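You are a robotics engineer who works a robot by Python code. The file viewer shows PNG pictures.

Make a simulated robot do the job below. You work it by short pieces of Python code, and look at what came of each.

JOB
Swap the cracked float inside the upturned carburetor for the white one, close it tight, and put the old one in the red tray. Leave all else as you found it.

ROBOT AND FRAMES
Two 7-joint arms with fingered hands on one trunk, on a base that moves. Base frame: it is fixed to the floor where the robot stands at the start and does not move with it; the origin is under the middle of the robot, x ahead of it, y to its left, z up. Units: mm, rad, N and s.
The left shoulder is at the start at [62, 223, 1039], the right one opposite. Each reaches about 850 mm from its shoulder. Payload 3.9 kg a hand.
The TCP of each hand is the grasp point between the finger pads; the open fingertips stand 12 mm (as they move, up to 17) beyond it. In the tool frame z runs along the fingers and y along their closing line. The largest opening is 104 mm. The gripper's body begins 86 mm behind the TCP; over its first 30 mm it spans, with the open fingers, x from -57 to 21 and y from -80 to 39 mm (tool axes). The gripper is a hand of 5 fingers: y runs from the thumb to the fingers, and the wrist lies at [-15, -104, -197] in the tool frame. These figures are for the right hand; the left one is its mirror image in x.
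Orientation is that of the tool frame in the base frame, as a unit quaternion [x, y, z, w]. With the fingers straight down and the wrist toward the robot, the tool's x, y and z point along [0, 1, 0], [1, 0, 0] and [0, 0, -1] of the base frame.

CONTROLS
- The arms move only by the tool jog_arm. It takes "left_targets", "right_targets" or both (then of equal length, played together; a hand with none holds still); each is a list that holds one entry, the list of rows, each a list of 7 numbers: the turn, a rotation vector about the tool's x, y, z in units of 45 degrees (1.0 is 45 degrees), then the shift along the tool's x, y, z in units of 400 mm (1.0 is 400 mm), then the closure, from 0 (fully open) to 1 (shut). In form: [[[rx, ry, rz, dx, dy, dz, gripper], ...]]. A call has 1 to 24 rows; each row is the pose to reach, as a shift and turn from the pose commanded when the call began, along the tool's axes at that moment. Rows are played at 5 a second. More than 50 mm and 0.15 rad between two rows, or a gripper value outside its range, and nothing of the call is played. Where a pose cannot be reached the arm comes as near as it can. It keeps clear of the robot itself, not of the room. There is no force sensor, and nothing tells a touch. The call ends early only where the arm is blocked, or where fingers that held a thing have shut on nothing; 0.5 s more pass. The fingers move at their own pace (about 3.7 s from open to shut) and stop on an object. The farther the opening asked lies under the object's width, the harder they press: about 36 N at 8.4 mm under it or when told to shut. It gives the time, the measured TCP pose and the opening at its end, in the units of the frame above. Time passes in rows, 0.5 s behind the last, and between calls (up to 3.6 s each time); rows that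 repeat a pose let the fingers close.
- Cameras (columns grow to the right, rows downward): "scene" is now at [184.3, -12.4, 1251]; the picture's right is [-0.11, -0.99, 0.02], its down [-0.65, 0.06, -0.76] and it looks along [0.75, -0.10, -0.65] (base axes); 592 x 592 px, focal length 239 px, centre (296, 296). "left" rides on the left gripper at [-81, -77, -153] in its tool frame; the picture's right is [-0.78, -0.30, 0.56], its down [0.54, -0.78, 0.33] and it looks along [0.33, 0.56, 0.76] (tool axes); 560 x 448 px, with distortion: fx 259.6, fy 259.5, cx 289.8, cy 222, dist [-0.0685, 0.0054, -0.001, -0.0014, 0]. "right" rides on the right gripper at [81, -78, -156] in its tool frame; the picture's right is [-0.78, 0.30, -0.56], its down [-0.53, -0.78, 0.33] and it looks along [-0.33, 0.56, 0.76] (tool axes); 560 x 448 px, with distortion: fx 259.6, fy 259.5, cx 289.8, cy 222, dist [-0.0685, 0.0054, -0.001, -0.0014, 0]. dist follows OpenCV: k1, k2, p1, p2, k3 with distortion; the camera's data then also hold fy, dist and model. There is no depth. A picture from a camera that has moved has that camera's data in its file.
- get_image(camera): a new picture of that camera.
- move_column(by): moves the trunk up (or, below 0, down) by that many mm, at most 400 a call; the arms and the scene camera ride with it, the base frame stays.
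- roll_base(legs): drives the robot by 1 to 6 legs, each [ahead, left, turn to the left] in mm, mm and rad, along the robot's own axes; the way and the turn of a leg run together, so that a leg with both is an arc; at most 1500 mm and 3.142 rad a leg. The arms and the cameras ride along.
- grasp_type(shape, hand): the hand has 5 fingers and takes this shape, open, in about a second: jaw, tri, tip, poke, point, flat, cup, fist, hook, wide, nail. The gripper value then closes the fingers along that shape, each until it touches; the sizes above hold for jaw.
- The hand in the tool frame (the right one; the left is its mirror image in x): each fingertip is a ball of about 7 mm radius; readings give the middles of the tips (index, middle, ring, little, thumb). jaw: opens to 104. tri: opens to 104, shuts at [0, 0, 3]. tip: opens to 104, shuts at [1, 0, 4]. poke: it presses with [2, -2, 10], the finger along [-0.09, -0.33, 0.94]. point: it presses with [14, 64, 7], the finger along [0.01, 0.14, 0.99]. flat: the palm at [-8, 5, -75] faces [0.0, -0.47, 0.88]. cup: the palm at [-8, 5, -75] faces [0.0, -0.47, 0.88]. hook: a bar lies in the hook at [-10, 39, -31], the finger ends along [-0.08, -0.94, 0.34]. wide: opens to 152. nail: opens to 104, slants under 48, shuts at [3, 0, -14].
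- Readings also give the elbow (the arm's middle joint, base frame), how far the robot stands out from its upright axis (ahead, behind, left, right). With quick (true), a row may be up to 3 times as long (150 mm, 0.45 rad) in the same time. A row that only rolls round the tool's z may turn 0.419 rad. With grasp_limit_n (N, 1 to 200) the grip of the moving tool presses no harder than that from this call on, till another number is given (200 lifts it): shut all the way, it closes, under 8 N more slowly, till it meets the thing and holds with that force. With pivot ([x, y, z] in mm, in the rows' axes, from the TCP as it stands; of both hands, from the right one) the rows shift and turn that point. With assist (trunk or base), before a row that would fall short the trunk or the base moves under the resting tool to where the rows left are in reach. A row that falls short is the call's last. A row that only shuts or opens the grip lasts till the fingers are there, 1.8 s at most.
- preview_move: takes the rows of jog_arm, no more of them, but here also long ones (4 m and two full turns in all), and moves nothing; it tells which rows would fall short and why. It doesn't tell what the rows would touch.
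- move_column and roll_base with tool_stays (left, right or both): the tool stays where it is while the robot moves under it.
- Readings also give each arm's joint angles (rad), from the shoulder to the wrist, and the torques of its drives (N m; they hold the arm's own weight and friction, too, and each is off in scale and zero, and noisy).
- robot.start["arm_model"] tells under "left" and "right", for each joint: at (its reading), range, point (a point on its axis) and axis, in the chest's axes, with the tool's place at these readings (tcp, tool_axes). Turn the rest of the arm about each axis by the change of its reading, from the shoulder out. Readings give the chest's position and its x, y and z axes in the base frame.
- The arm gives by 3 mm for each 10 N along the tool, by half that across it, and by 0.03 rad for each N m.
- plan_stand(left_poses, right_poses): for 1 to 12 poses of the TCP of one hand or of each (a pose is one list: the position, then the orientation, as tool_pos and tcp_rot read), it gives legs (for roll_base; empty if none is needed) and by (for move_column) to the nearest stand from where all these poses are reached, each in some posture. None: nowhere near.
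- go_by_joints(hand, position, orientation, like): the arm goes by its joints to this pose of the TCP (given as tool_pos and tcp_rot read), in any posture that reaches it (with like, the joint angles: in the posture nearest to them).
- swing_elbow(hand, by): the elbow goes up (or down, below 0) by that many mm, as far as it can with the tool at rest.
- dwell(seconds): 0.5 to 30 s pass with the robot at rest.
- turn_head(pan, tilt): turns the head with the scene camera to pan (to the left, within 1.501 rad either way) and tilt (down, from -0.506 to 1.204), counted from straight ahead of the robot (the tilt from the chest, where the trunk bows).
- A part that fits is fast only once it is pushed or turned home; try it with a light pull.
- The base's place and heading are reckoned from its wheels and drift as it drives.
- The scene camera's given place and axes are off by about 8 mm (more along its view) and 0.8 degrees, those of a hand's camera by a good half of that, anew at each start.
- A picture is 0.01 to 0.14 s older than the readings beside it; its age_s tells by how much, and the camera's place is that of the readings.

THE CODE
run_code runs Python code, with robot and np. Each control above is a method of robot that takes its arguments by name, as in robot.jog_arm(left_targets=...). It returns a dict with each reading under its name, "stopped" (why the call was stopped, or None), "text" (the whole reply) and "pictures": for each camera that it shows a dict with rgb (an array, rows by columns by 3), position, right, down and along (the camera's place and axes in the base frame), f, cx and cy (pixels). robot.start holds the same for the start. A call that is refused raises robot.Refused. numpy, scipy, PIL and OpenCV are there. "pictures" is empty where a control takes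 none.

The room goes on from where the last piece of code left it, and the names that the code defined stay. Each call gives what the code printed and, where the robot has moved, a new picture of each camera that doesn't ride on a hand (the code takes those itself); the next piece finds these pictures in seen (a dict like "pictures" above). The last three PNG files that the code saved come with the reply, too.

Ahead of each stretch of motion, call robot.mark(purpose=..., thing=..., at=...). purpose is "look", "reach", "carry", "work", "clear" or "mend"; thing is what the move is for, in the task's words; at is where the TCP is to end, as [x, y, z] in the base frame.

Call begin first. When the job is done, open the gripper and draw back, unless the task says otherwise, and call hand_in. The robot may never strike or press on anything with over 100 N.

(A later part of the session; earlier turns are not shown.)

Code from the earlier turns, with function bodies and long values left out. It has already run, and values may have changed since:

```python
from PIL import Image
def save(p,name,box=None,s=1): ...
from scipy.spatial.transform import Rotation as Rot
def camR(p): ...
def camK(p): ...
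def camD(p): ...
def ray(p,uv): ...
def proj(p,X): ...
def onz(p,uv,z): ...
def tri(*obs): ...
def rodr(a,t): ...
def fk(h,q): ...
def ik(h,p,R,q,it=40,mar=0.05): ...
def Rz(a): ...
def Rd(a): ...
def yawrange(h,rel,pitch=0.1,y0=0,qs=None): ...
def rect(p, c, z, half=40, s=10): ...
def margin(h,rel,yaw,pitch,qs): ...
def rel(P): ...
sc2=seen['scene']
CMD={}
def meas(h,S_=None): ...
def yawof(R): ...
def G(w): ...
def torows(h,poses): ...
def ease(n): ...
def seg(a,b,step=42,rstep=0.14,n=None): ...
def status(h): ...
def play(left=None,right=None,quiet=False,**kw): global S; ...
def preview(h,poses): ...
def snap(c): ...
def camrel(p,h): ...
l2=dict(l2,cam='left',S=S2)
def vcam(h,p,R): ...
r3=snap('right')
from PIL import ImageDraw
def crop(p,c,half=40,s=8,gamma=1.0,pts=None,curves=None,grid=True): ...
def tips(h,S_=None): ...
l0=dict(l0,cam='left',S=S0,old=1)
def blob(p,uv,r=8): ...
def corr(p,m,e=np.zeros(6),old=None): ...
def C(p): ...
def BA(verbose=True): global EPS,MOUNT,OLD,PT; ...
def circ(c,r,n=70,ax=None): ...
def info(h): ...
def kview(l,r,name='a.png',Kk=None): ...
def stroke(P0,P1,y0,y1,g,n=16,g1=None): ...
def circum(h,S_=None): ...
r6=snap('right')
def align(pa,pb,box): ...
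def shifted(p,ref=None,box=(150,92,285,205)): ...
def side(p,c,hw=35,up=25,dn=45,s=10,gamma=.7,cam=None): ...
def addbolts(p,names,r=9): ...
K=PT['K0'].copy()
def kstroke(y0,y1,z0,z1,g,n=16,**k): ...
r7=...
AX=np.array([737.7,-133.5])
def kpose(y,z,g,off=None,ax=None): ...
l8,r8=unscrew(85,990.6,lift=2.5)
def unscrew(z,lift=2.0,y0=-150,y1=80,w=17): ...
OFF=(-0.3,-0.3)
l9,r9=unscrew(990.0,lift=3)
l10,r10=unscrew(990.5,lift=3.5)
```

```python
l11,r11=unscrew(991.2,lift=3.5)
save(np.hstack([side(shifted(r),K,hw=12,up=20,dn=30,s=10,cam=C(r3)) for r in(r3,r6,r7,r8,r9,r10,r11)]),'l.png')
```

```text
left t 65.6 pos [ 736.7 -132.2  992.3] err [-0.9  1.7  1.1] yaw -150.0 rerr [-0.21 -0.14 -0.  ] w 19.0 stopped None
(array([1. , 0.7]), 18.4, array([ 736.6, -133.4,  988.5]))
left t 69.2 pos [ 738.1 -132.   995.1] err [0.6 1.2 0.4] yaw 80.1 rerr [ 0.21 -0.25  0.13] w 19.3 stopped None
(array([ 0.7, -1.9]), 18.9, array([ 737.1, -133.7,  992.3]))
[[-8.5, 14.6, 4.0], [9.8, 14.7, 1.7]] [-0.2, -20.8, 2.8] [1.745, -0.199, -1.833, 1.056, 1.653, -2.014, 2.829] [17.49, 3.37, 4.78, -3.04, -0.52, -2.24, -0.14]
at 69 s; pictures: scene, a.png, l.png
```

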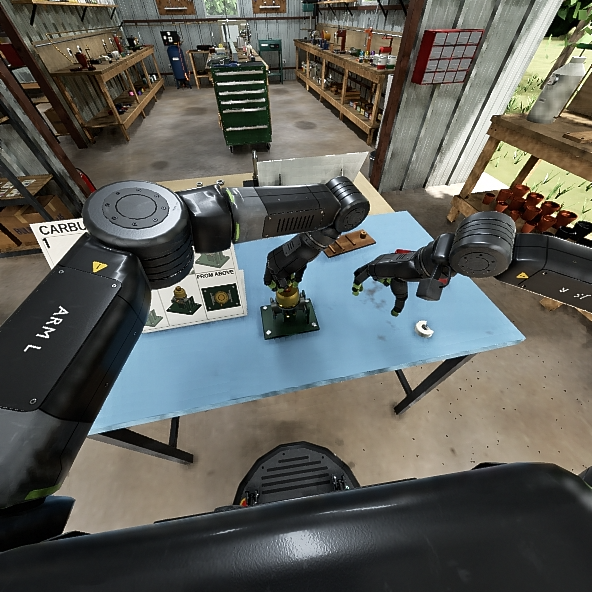

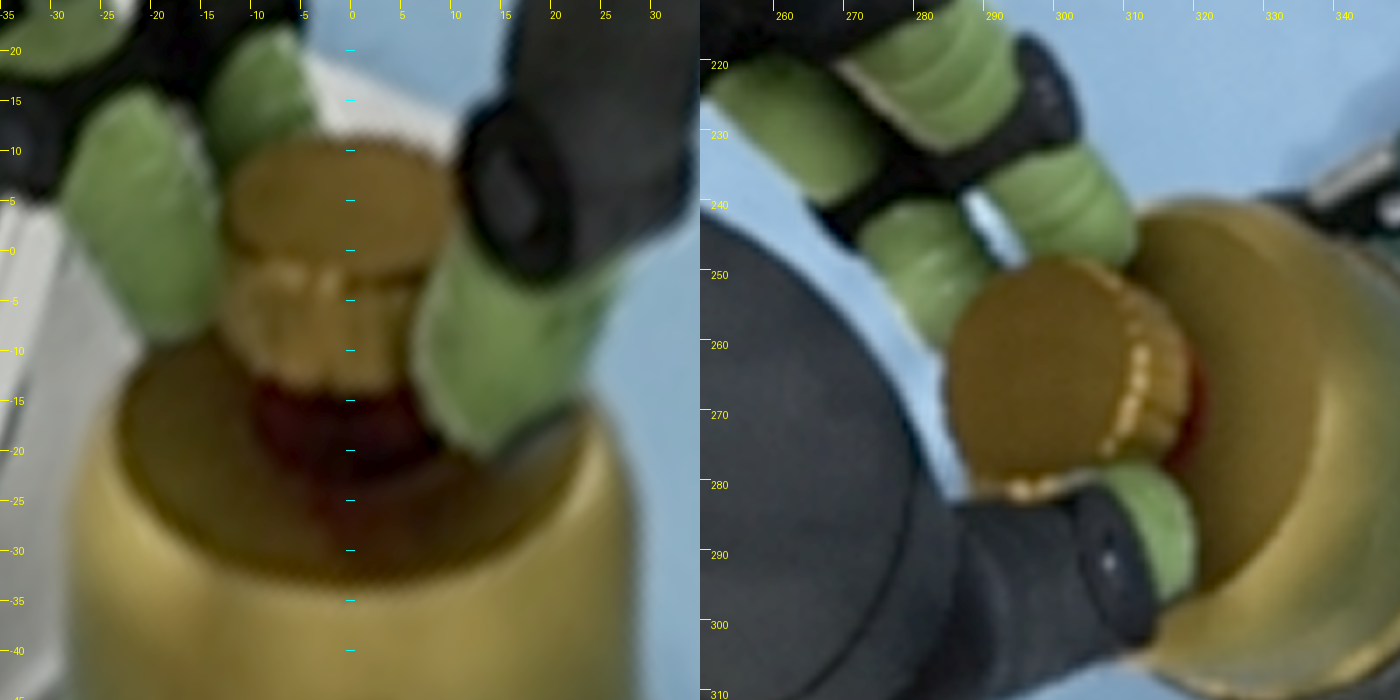

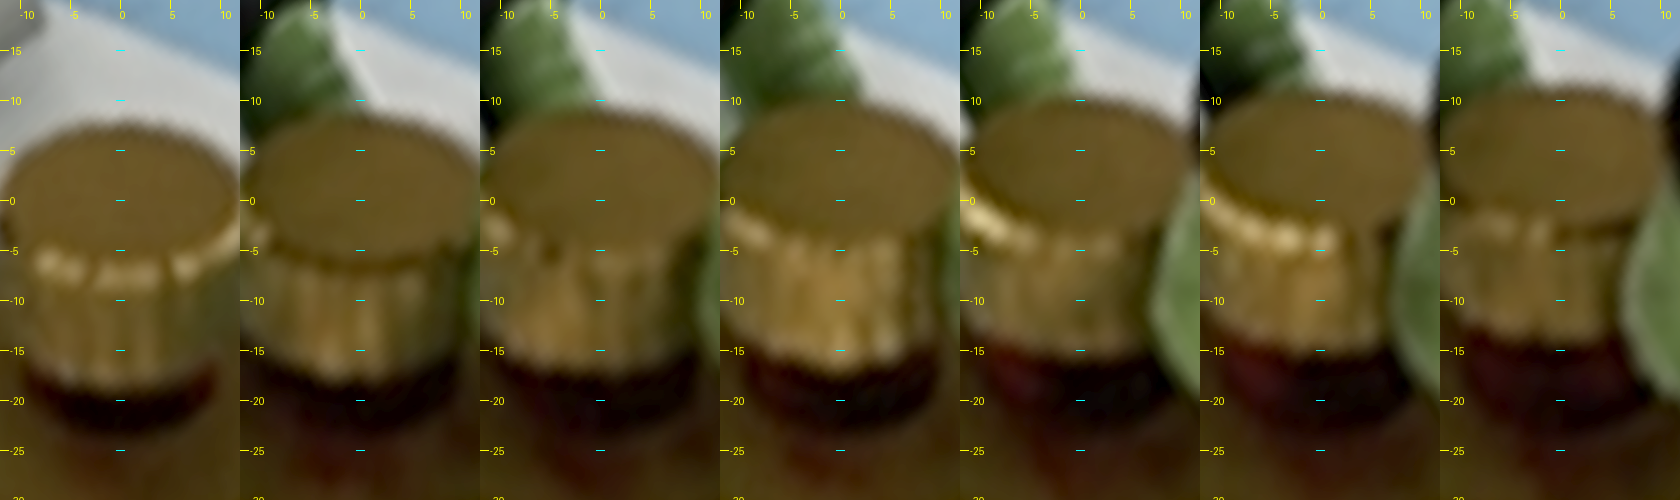

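```python
l12,r12=unscrew(992.0,lift=3.5)
RS=[r3,r6,r7,r8,r9,r10,r11,r12]
def strip():save(np.hstack([side(shifted(r),K,hw=12,up=25,dn=25,s=10,cam=C(r3)) for r in RS[-6:]]),'l.png')
strip()
```

```text
left t 75.3 pos [ 738.1 -132.5  992.5] err [0.5 1.4 0.5] yaw -150.1 rerr [-0.06 -0.1  -0.1 ] w 20.1 stopped None
(array([1.8, 1.3]), 18.0, array([ 737.9, -134.7,  989.8]))
left t 78.7 pos [ 738.7 -132.7  997.4] err [1.2 0.5 1.9] yaw 79.8 rerr [-0.27 -0.44 -0.21] w 21.2 stopped None
(array([1.8, 0.8]), 18.5, array([ 737.1, -131.6,  994.9]))
[[-8.9, 15.8, 2.6], [9.4, 17.6, 2.8]] [-0.3, -17.6, 2.0] [1.74, -0.194, -1.82, 1.054, 1.637, -2.014, 2.824] [15.92, 2.63, 3.79, -3.33, -0.63, -1.96, -0.03]
at 79 s; pictures: scene, a.png, l.png
```

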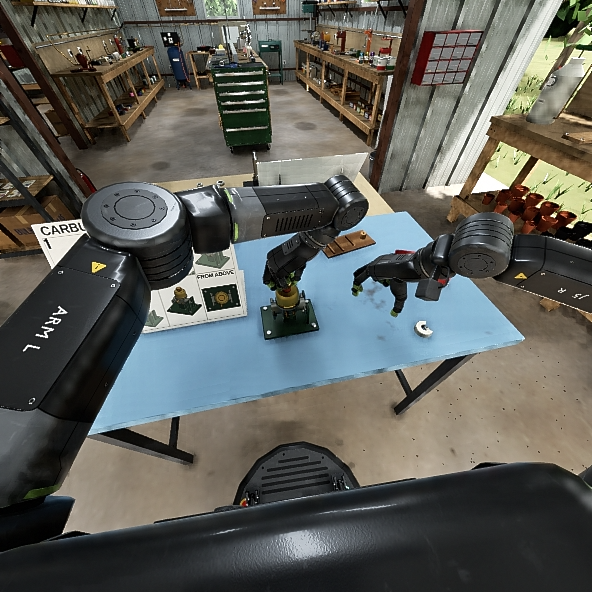

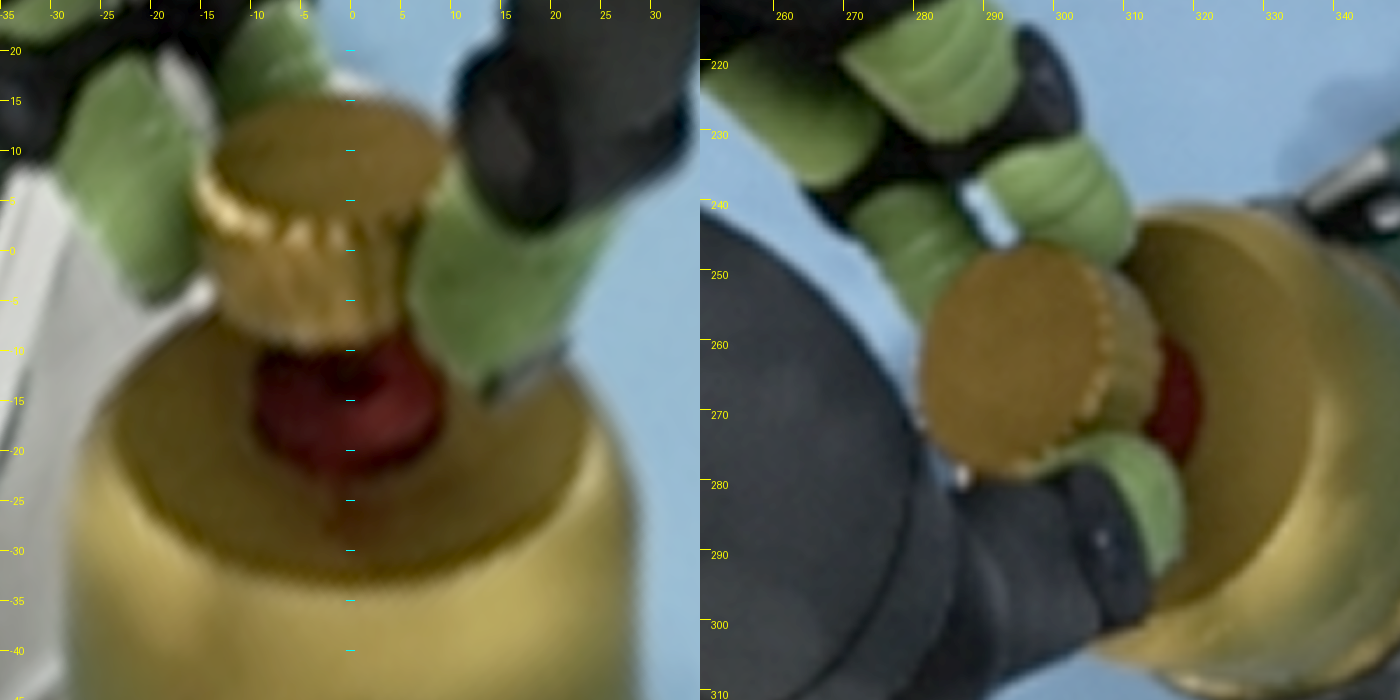

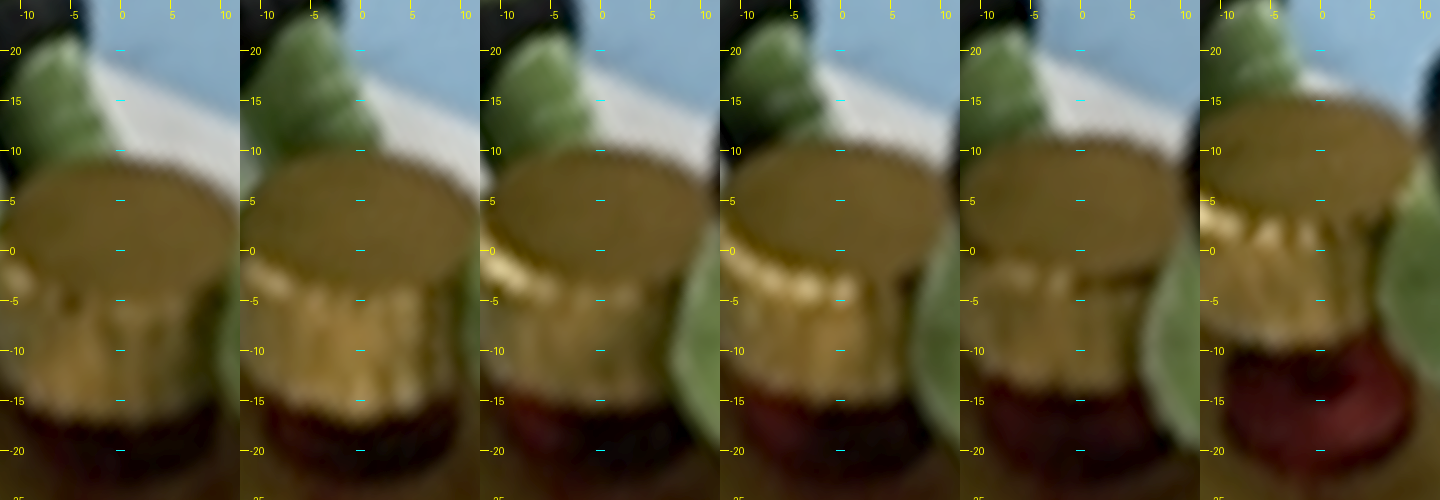

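```python
robot.mark(purpose='carry',thing='thumb screw (draw it out and hold it aside)',at=[660,60,1060])
c=CMD['left'];FREE=list(c)
p1=c[0]+[0.6,-1.4,5];p2=c[0]+[0.6,-1.4,22]
rows=seg(c,(p1,c[1],c[2]),n=2)+seg((p1,c[1],c[2]),(p2,c[1],c[2]),n=5)
r=preview('left',rows)
if 'every row' in r['text']:
    play(left=rows);print(circum('left'));info('left')
    l13=snap('left');r13=snap('right');save(np.hstack([side(shifted(r13),K,up=40,dn=30,cam=C(r3)),crop(l13,(310,262),50,7,.7)]),'a.png')
```

```text
every row is in reach
left fingertips at the last pose, as now bent (base frame): [[749.0, -118.0, 1016.0], [732.0, -114.0, 1016.0], [712.0, -132.0, 1085.0], [700.0, -131.0, 1090.0], [735.0, -149.0, 1017.0]]
left t 80.6 pos [ 737.7 -132.  1018.1] err [-0.4  2.6  0.6] yaw 79.8 rerr [ 0.    0.   -0.21] w 19.6 stopped None
(array([4.4, 2.3]), 16.6, array([ 733.8, -129. , 1015.2]))
[[-7.8, 13.5, 3.3], [9.4, 18.1, 4.0]] [0.1, -13.7, 1.5] [1.798, -0.204, -1.852, 1.045, 1.709, -2.011, 2.803] [16.73, 1.94, 4.95, -2.95, -0.32, -0.96, -0.12]
at 81 s; pictures: scene, a.png
```

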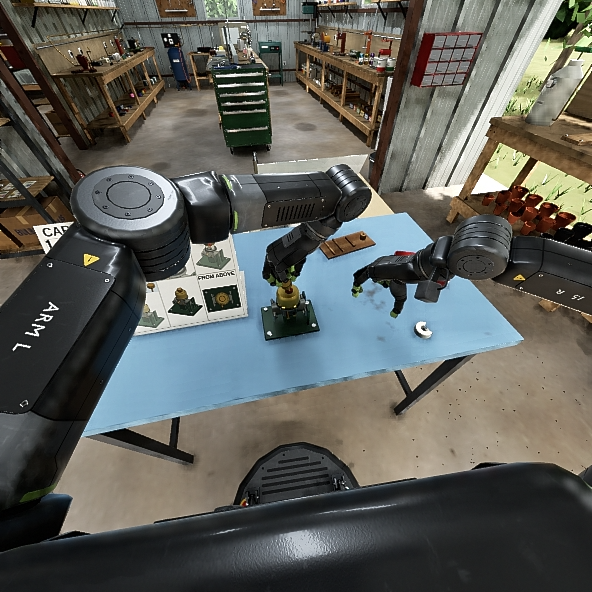

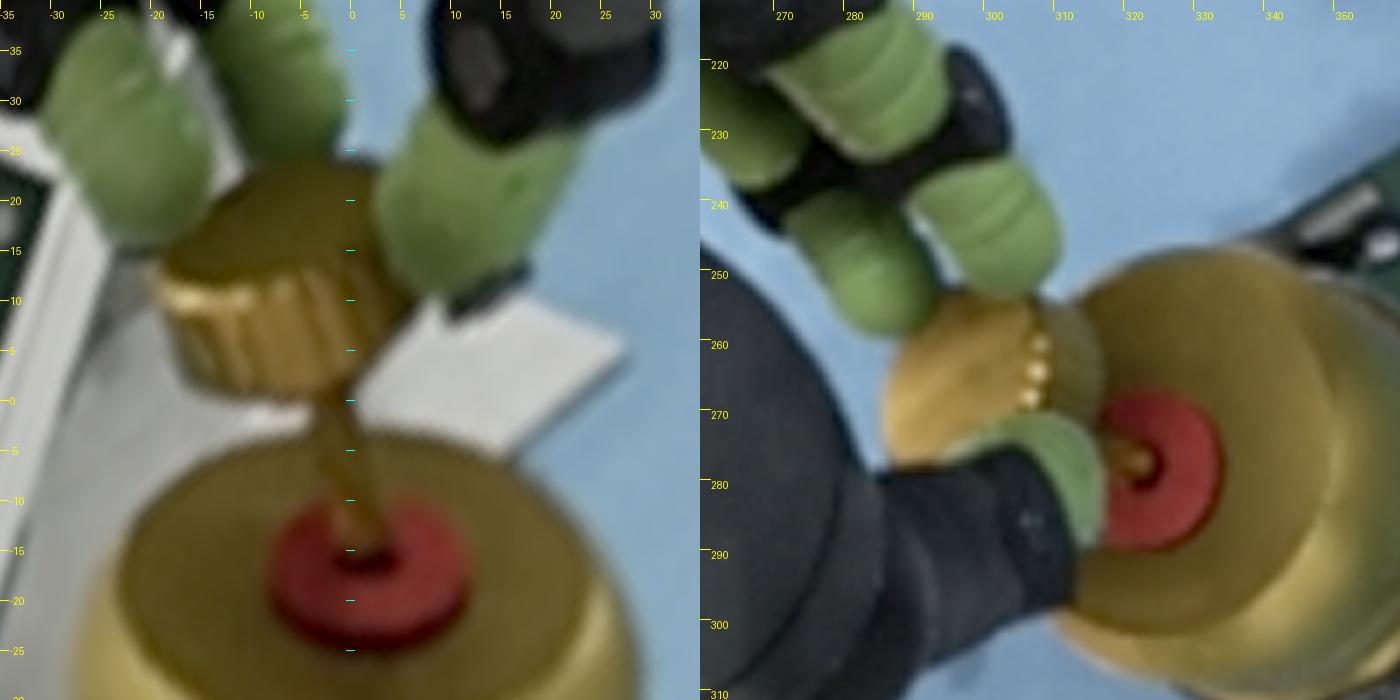

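```python
l14=snap('left');r14=snap('right');print(l13['age_s'],r13['age_s'],l14['age_s'])
save(np.hstack([side(shifted(r14),K,up=40,dn=30,cam=C(r3)),crop(l14,(310,262),50,7,.7)]),'a.png');save(np.hstack([l14['rgb'],r14['rgb']]),'l.png',s=1.5)
print(robot.get_image(camera='scene')['text'])
```

```text
0.046 0.016 0.046
taken
at 81 s; pictures: a.png, l.png
```

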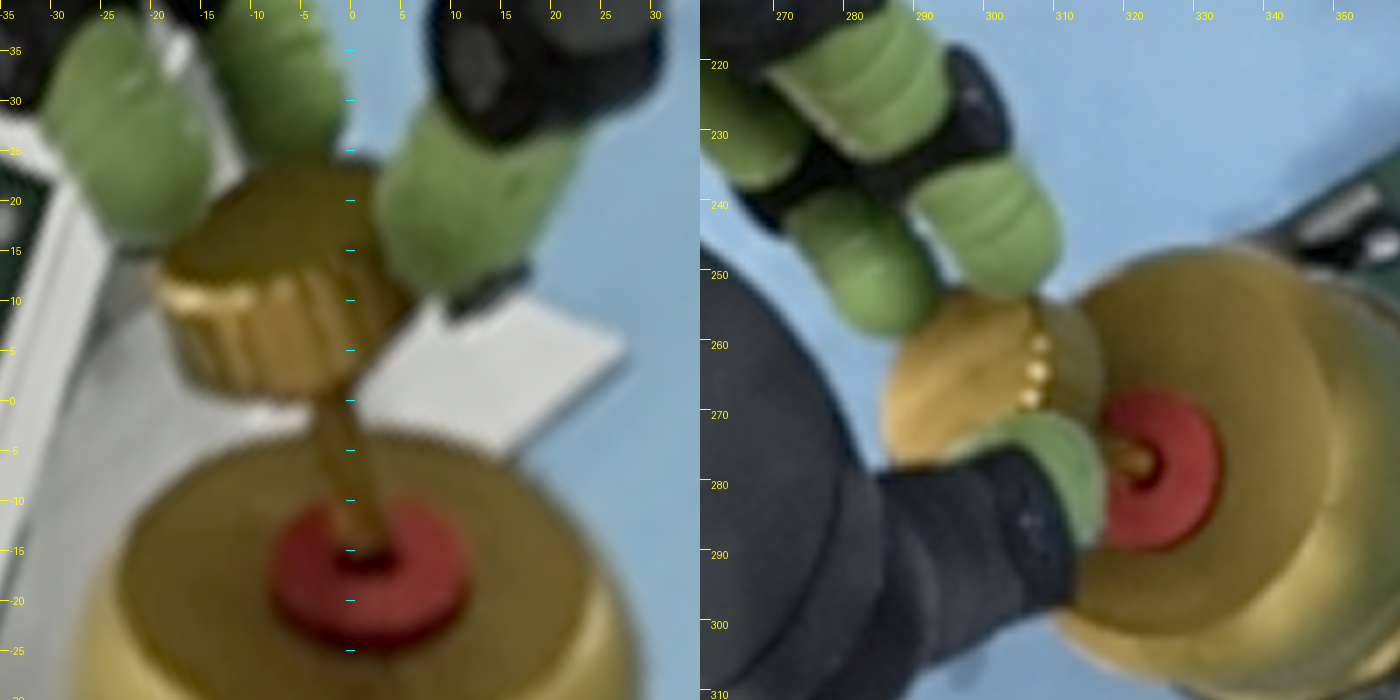

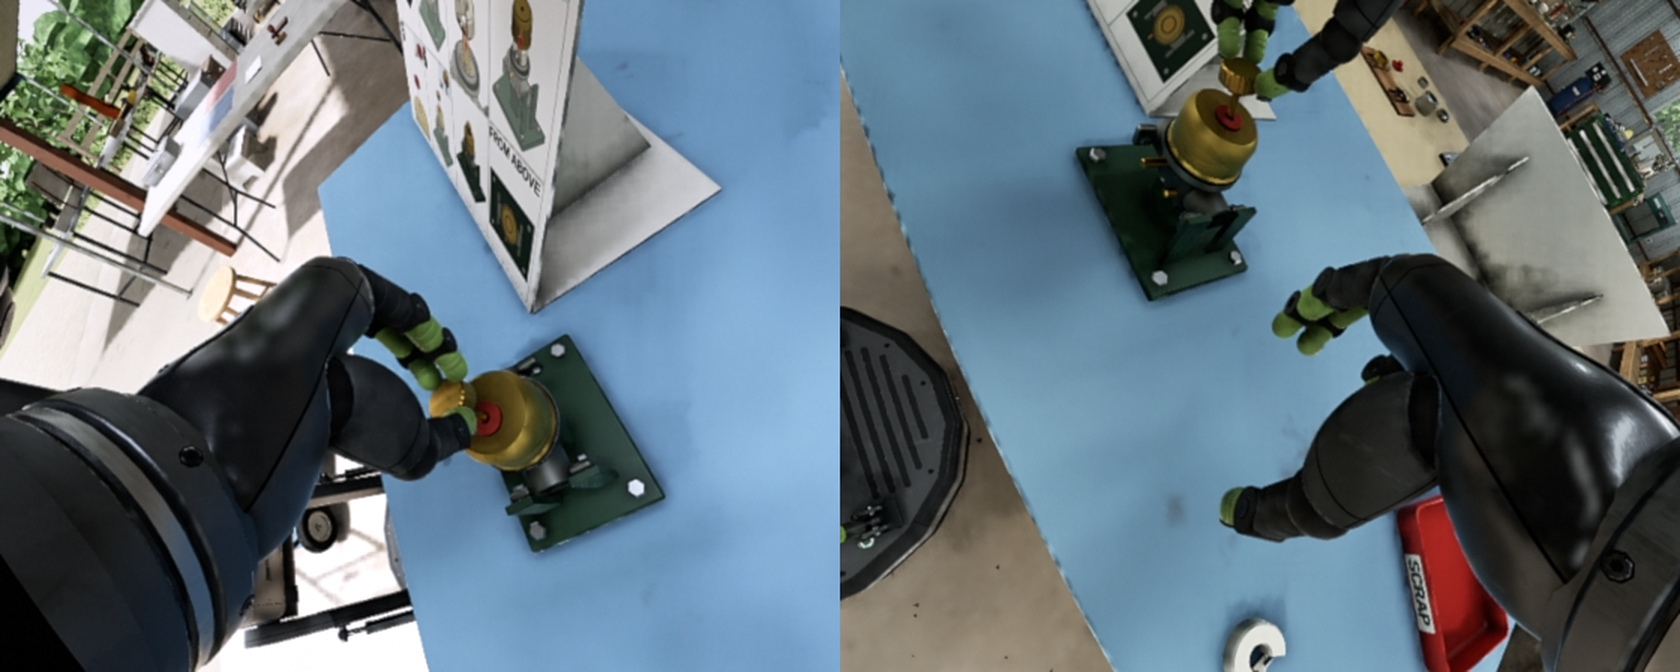

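```python
addbolts(l13,['BL','BR','FR']);BA(False);print(PT['K0'])
cl=C(l13);cr=C(r3);rs=shifted(r13)
K=PT['K0'].copy()
save(np.hstack([crop(rs,(265,62),32,12,.6),crop(l13,(310,268),32,12,.7)]),'a.png')
print(tips('left')-K)
```

```text
BL [-0.4 -0.5]; BR [-0.9 -0.9]; FR [-0.8 -1.3]; 
[ 736.901 -133.653  991.441]
[[ 10.869  13.556  23.359]
 [ -5.243  21.133  22.659]
 [-24.603   1.657  92.359]
 [-36.287   3.355  97.959]
 [ -1.729 -11.812  25.159]]
at 81 s; pictures: a.png
```

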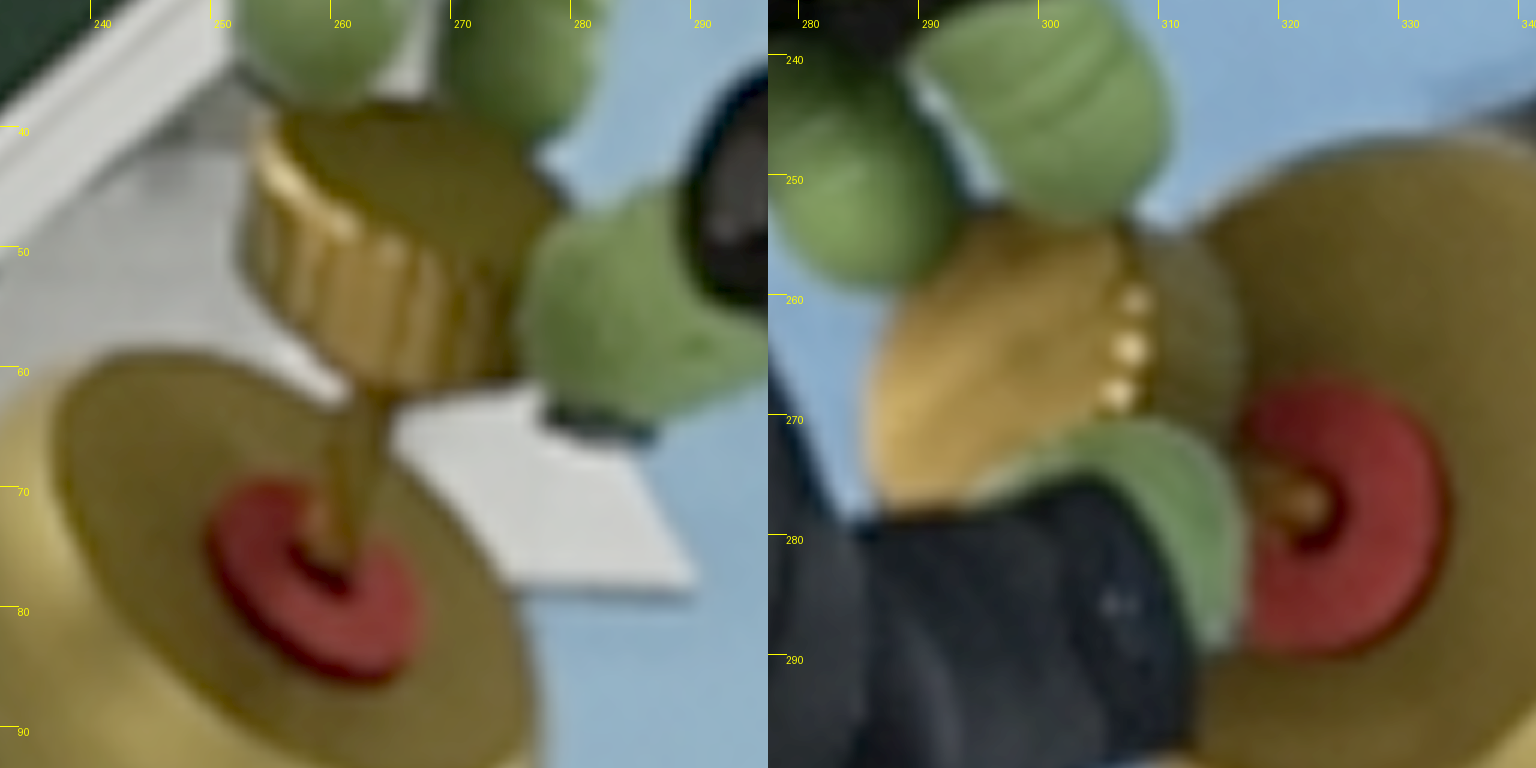

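```python
kt=tri((cr,(266.7,44.8)),(cl,(297.5,266.5)));tp=tri((cr,(260.3,75.3)),(cl,(321.8,277.3)));wa=tri((cr,(259,77)),(cl,(322.5,278.3)))
print(kt[0]-K,kt[1],tp[0]-K,tp[1],wa[0]-K,wa[1]);ax=kt[0]-tp[0];print(np.linalg.norm(ax));ax/=np.linalg.norm(ax);print(ax)
cur=[circ(kt[0],12.5,40,ax),circ(kt[0]-11*ax,12.5,40,ax),circ(tp[0],2.5,16,ax),circ(wa[0],10,40),circ(K-[0,0,16.3],23.3,60)]
save(np.hstack([crop(rs,(262,66),38,10,.6,curves=[proj(cr,c) for c in cur]),crop(l13,(315,270),38,10,.7,curves=[proj(cl,c) for c in cur])]),'a.png')
for t in tips('left')[[0,1,4]]:
    d=t-kt[0];print('axial',d@ax,'radial',np.linalg.norm(d-(d@ax)*ax))
```

```text
[-5.301  5.453 16.959] [0.8, 0.8] [ -1.601  -2.847 -11.741] [0.0, 0.0] [ -2.201  -3.047 -13.941] [0.0, 0.0]
30.104318627067375
[-0.123  0.276  0.953]
axial 6.348178198780563 radial 18.10497096172613
axial 9.750031096295476 radial 13.53839286828777
axial 2.6182322746659423 radial 19.26748776133167
at 81 s; pictures: a.png
```

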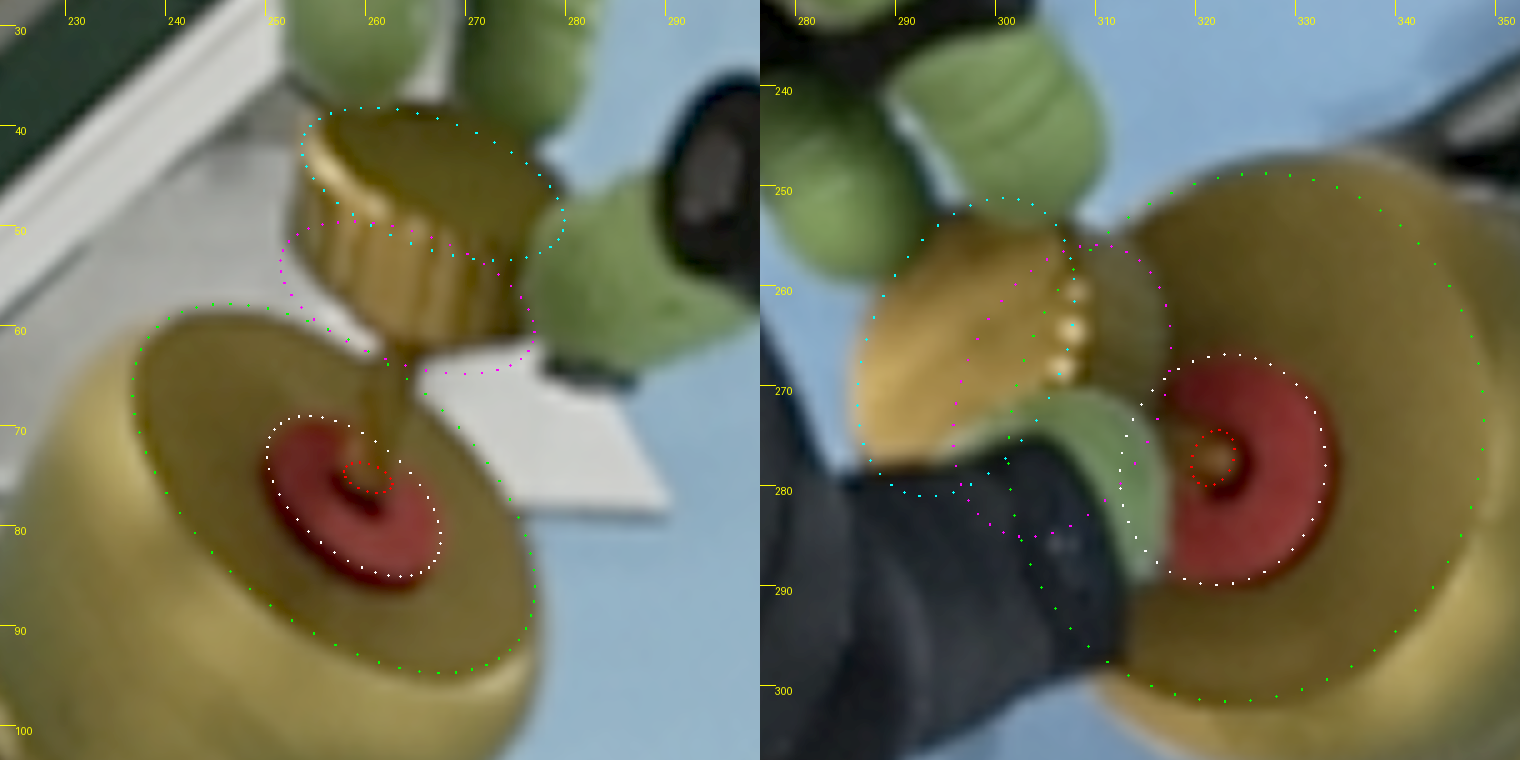

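```python
robot.mark(purpose='mend',thing='thumb screw (slipped in the fingers)',at=[738,-133,1018])
S=robot.dwell(seconds=1.0);status('left');info('left')
l14=snap('left');r14=snap('right')
save(np.hstack([side(r14,K,up=40,dn=30),crop(l14,(310,262),50,7,.7)]),'a.png');save(np.hstack([l14['rgb'],r14['rgb']]),'l.png',s=1.5)
```

```text
left t 81.6 pos [ 737.6 -132.1 1018.2] err [-0.5  2.5  0.7] yaw 79.8 rerr [ 0.    0.   -0.21] w 17.2 stopped None
[[-7.7, 12.7, 3.5], [9.2, 18.5, 5.4]] [0.1, -13.7, 1.5] [1.798, -0.204, -1.852, 1.044, 1.709, -2.012, 2.803] [16.14, 1.23, 4.84, -3.14, -0.41, -0.85, -0.16]
at 82 s; pictures: scene, a.png, l.png
```

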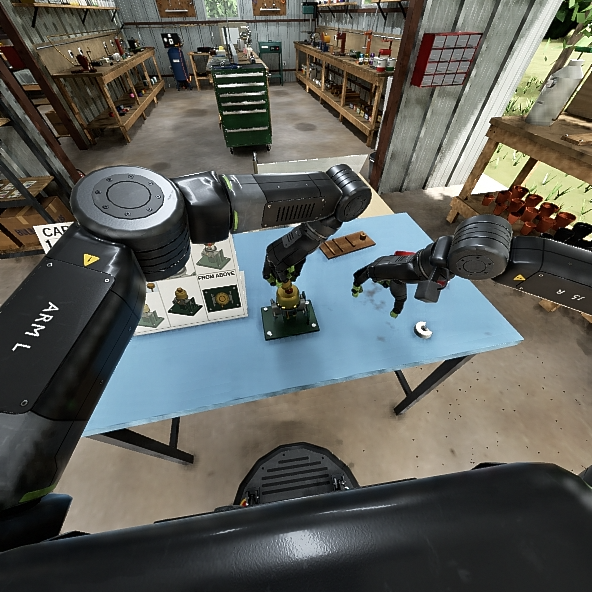

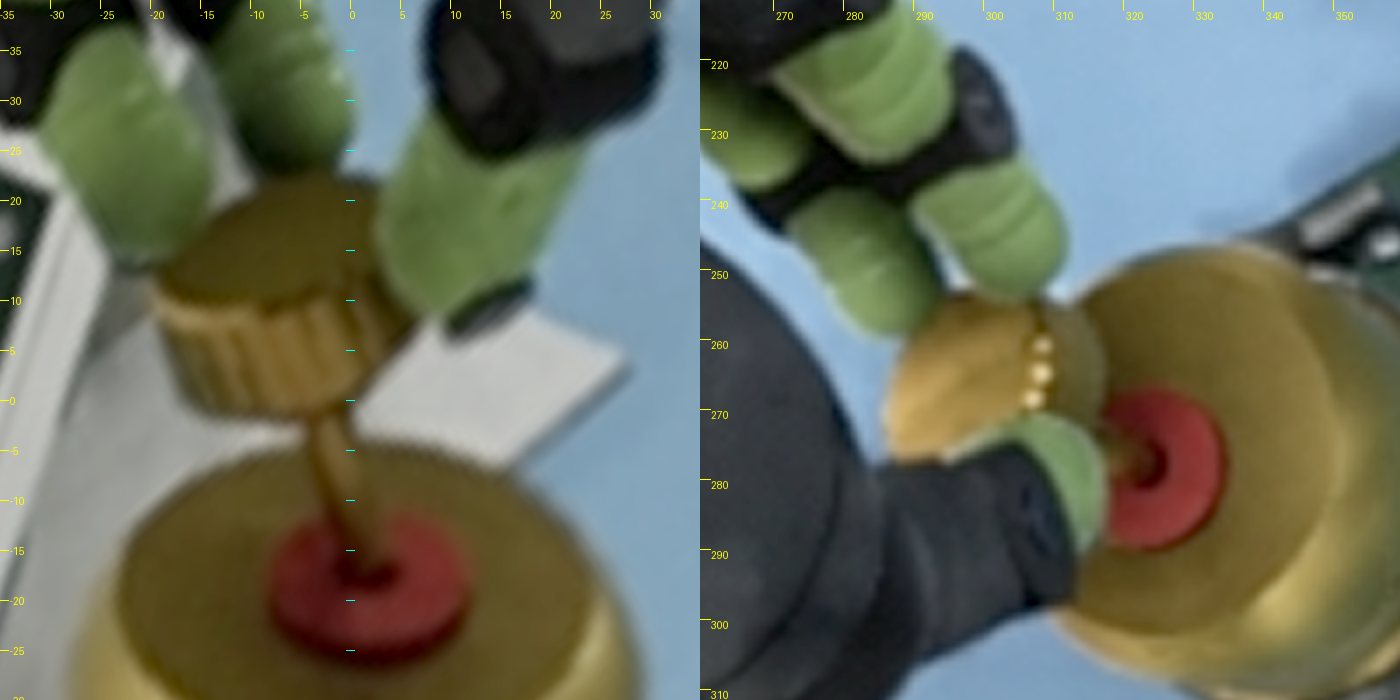

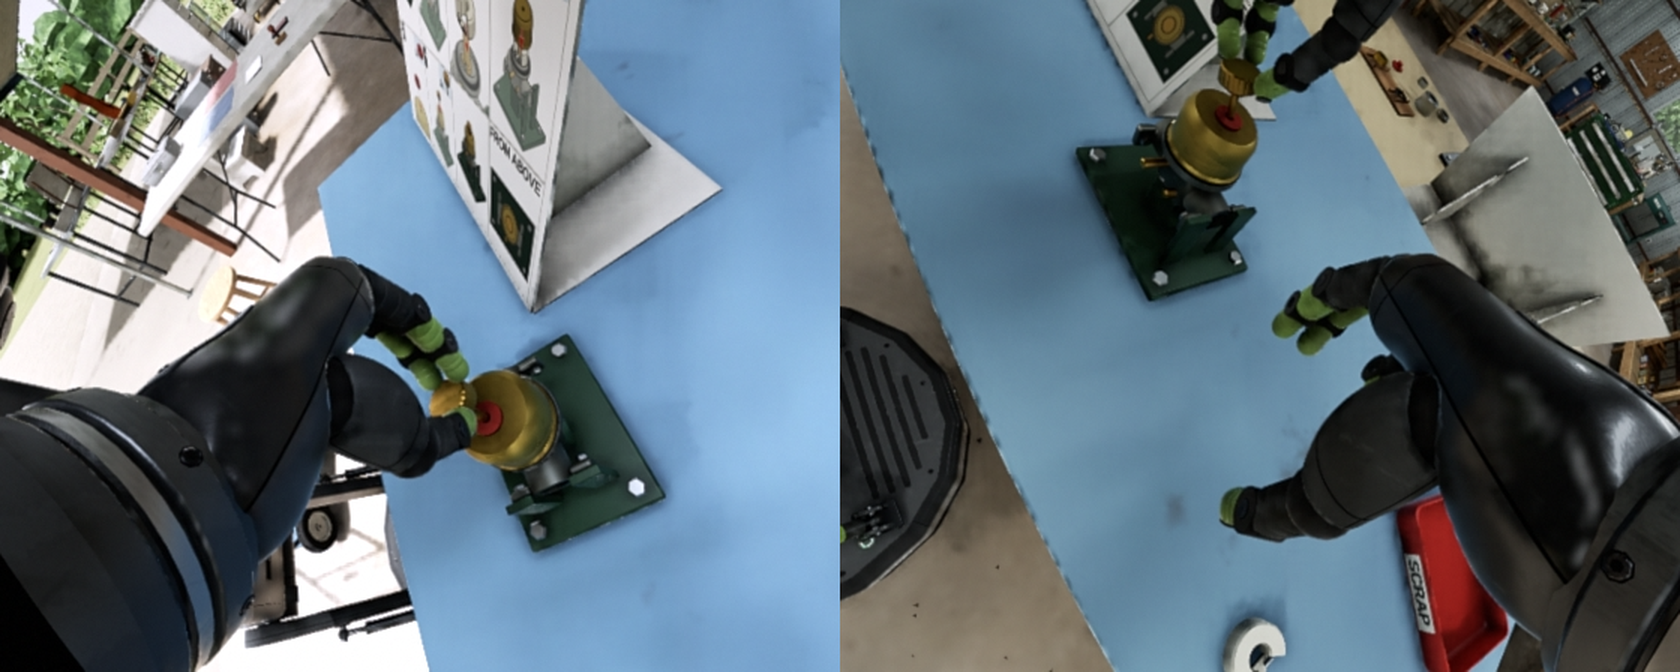

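```python
def lz(p,c,half,s,gamma=.6,gain=1.3):
    x0=int(round(c[0]))-half;y0=int(round(c[1]))-half
    im=np.array(Image.fromarray(p['rgb']).crop((x0,y0,x0+2*half,y0+2*half)).resize((2*half*s,)*2,Image.LANCZOS))
    return np.clip(255*gain*(im/255.)**gamma,0,255).astype(np.uint8)
save(np.vstack([np.hstack([lz(r13,(259,73),16,18),lz(r14,(259,73),16,18)]),np.hstack([lz(l13,(322,277),16,18),lz(l14,(322,277),16,18)])]),'a.png')
save(np.hstack([lz(l0,(277,171),12,24,1,1),lz(l2,(322,371),12,24,1,1),lz(sc2,(105,324),18,16,1,1)]),'l.png')
save(lz(seen['scene'],(286,282),22,20),'r.png')
```

```text
at 82 s; pictures: a.png, l.png, r.png
```

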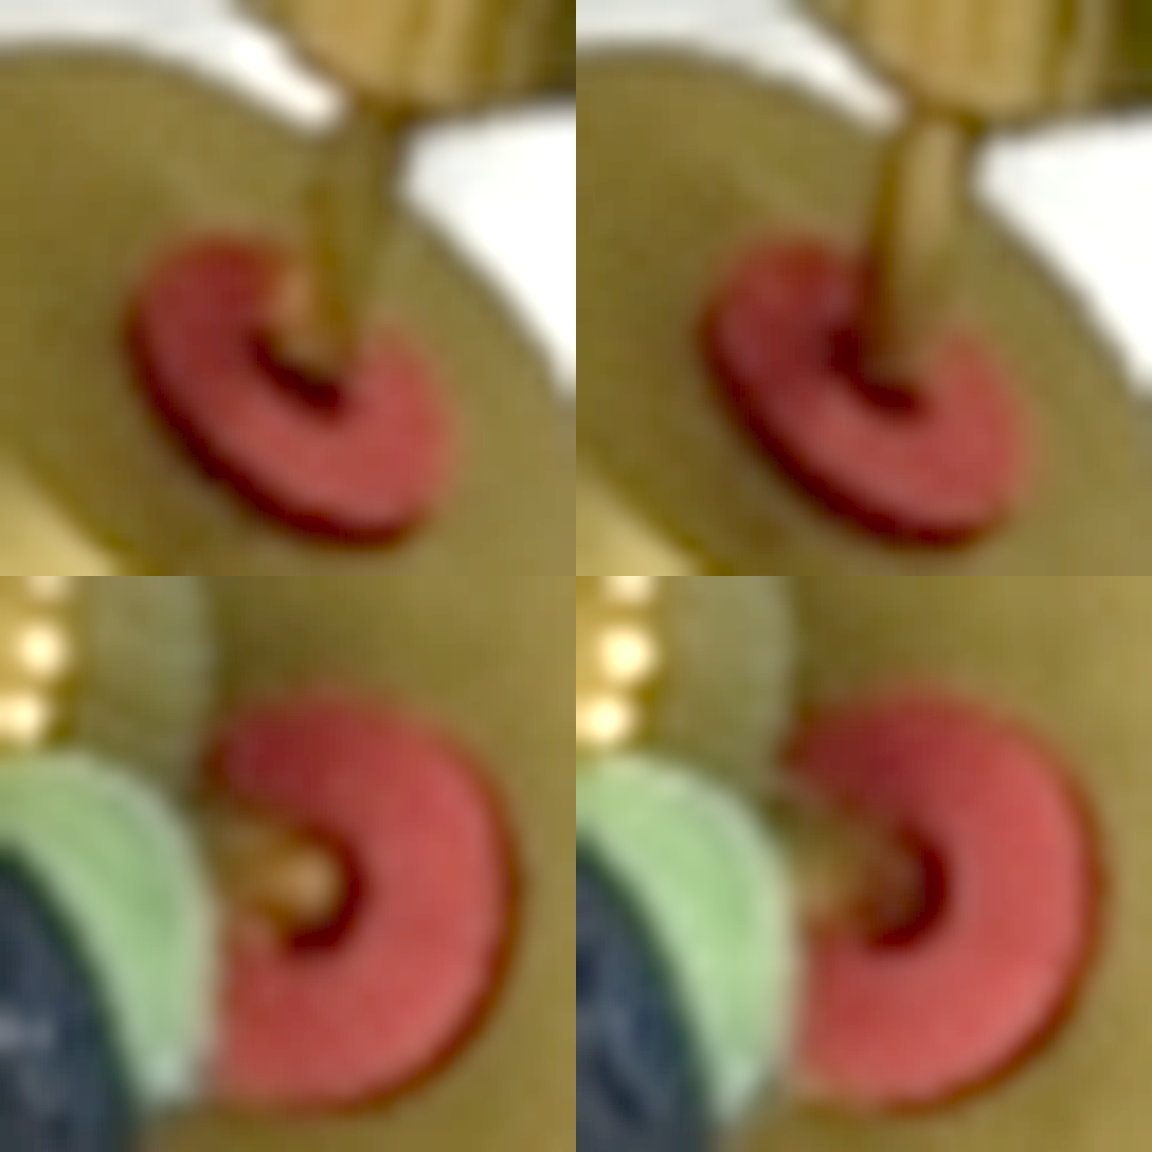

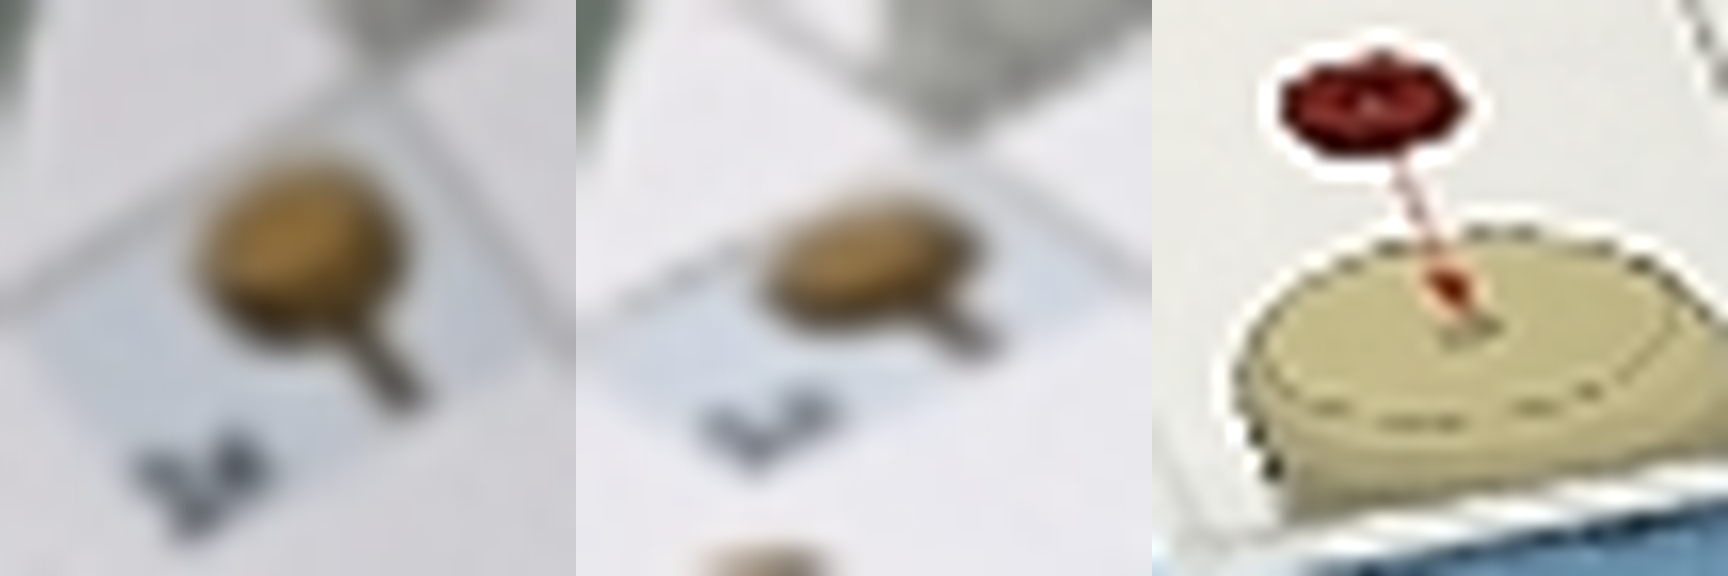

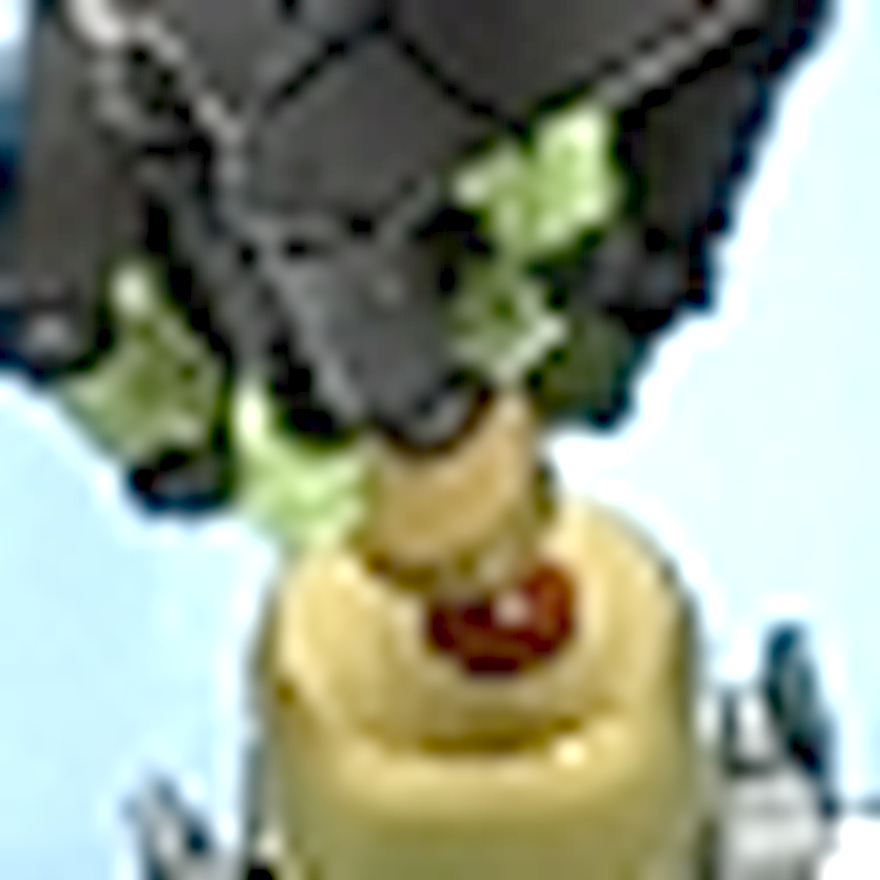

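```python
def top(p,c,z,half=30,s=10,gamma=.7,cam=None,rings=(),ang=0):
    cam=cam or C(p);im=rect(dict(cam,rgb=p['rgb']),c,z,half,s)
    im=Image.fromarray((255*(im/255.)**gamma).astype(np.uint8));d=ImageDraw.Draw(im)
    for k in range(-(half//5)*5,half,5):
        d.line([(half-k)*s,0,(half-k)*s,8],fill='yellow');d.text(((half-k)*s,9),'y%d'%k,fill='yellow');d.line([0,(half-k)*s,8,(half-k)*s],fill='yellow');d.text((10,(half-k)*s-5),'x%d'%k,fill='yellow')
    d.line([half*s-5,half*s,half*s+5,half*s],fill='cyan');d.line([half*s,half*s-5,half*s,half*s+5],fill='cyan')
    for k,(dx,dy,r) in enumerate(rings):
        for t in np.linspace(0,2*np.pi,int(12+3*r),endpoint=False):
            x=(half-dy-r*np.sin(t))*s;y=(half-dx-r*np.cos(t))*s;d.ellipse([x-1,y-1,x+1,y+1],fill=['cyan','white','lime','magenta'][k%4])
    return np.array(im)
from scipy.ndimage import map_coordinates
def edgefit(p,cam,c,r,chan,sign=0,arc=None,win=2.5,fixr=False,ax=None):
    img=p['rgb'].astype(float)@np.array(chan,float);c=np.array(c,float)
    B=np.eye(3) if ax is None else Rot.align_vectors([ax],[[0,0,1]])[0].as_matrix()
    for it in range(3):
        th=np.radians(np.arange(0,360,4.) if arc is None else np.concatenate([np.arange(a,b,4.) for a,b in arc]));ds=np.arange(-win,win+.01,.1)
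        U=np.stack([np.cos(th),np.sin(th),0*th],1)@B.T
        X=c+U[:,None]*(r+ds)[None,:,None];uv=proj(cam,X.reshape(-1,3))
        v=map_coordinates(img,[uv[:,1],uv[:,0]],order=3).reshape(len(th),-1);g=np.gradient(v,axis=1);g=np.abs(g) if sign==0 else g*sign
        k=g.argmax(1);o=ds[k];w=np.sqrt(np.clip(g.max(1),0,None))*((k>0)&(k<len(ds)-1))
        A=np.stack([np.cos(th),np.sin(th),np.ones_like(th)*(not fixr)],1);ww=w.copy()
        for j in range(8):
            x=np.linalg.lstsq(A*ww[:,None],o*ww,rcond=None)[0];e=A@x-o;ww=w/(1+(e/.5)**2)
        c=c+B@[x[0],x[1],0];r+=x[2];win=max(win*.7,1.5)
    return c,r,float(np.median(np.abs(e)))
rs=shifted(r14);ls=shifted(l14,l13,(330,220,450,370))
for p,cam in((rs,cr),(ls,cl),(l13,cl)):
    c,r,e=edgefit(p,cam,K+[-2,-3,-15],10.3,[1,-1,0],-1);print('washer',c-K,r,e)
    c,r,e=edgefit(p,cam,K+[0,0,-16.3],23.3,[.3,.6,.1],1);print('bowl',c-K,r,e)
save(np.hstack([top(rs,K,K[2]-16.3,30,12,cam=cr,rings=[(0,0,23.3),(0,0,3.4)]),top(ls,K,K[2]-16.3,30,12,cam=cl,rings=[(0,0,23.3),(0,0,3.4)])]),'a.png')
save(np.hstack([crop(rs,(272,42),32,12,.6,pts=proj(cr,tips('left'))),crop(ls,(298,262),32,12,.7,pts=proj(cl,tips('left')))]),'l.png')
```

```text
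washer [ -0.683  -2.568 -15.   ] 10.14813244141243 0.30357329061329125
bowl [ -0.61   -0.954 -16.3  ] 23.649549184323924 0.17767777344409252
washer [ -1.96   -2.983 -15.   ] 9.932178239470781 0.1290732986563306
bowl [  0.428   0.122 -16.3  ] 24.36091197772018 0.6721349963737895
washer [ -2.125  -2.855 -15.   ] 9.953601728846232 0.1979592587718219
bowl [  0.395   0.24  -16.3  ] 24.47656110550966 0.6064830262932613
at 82 s; pictures: a.png, l.png
```

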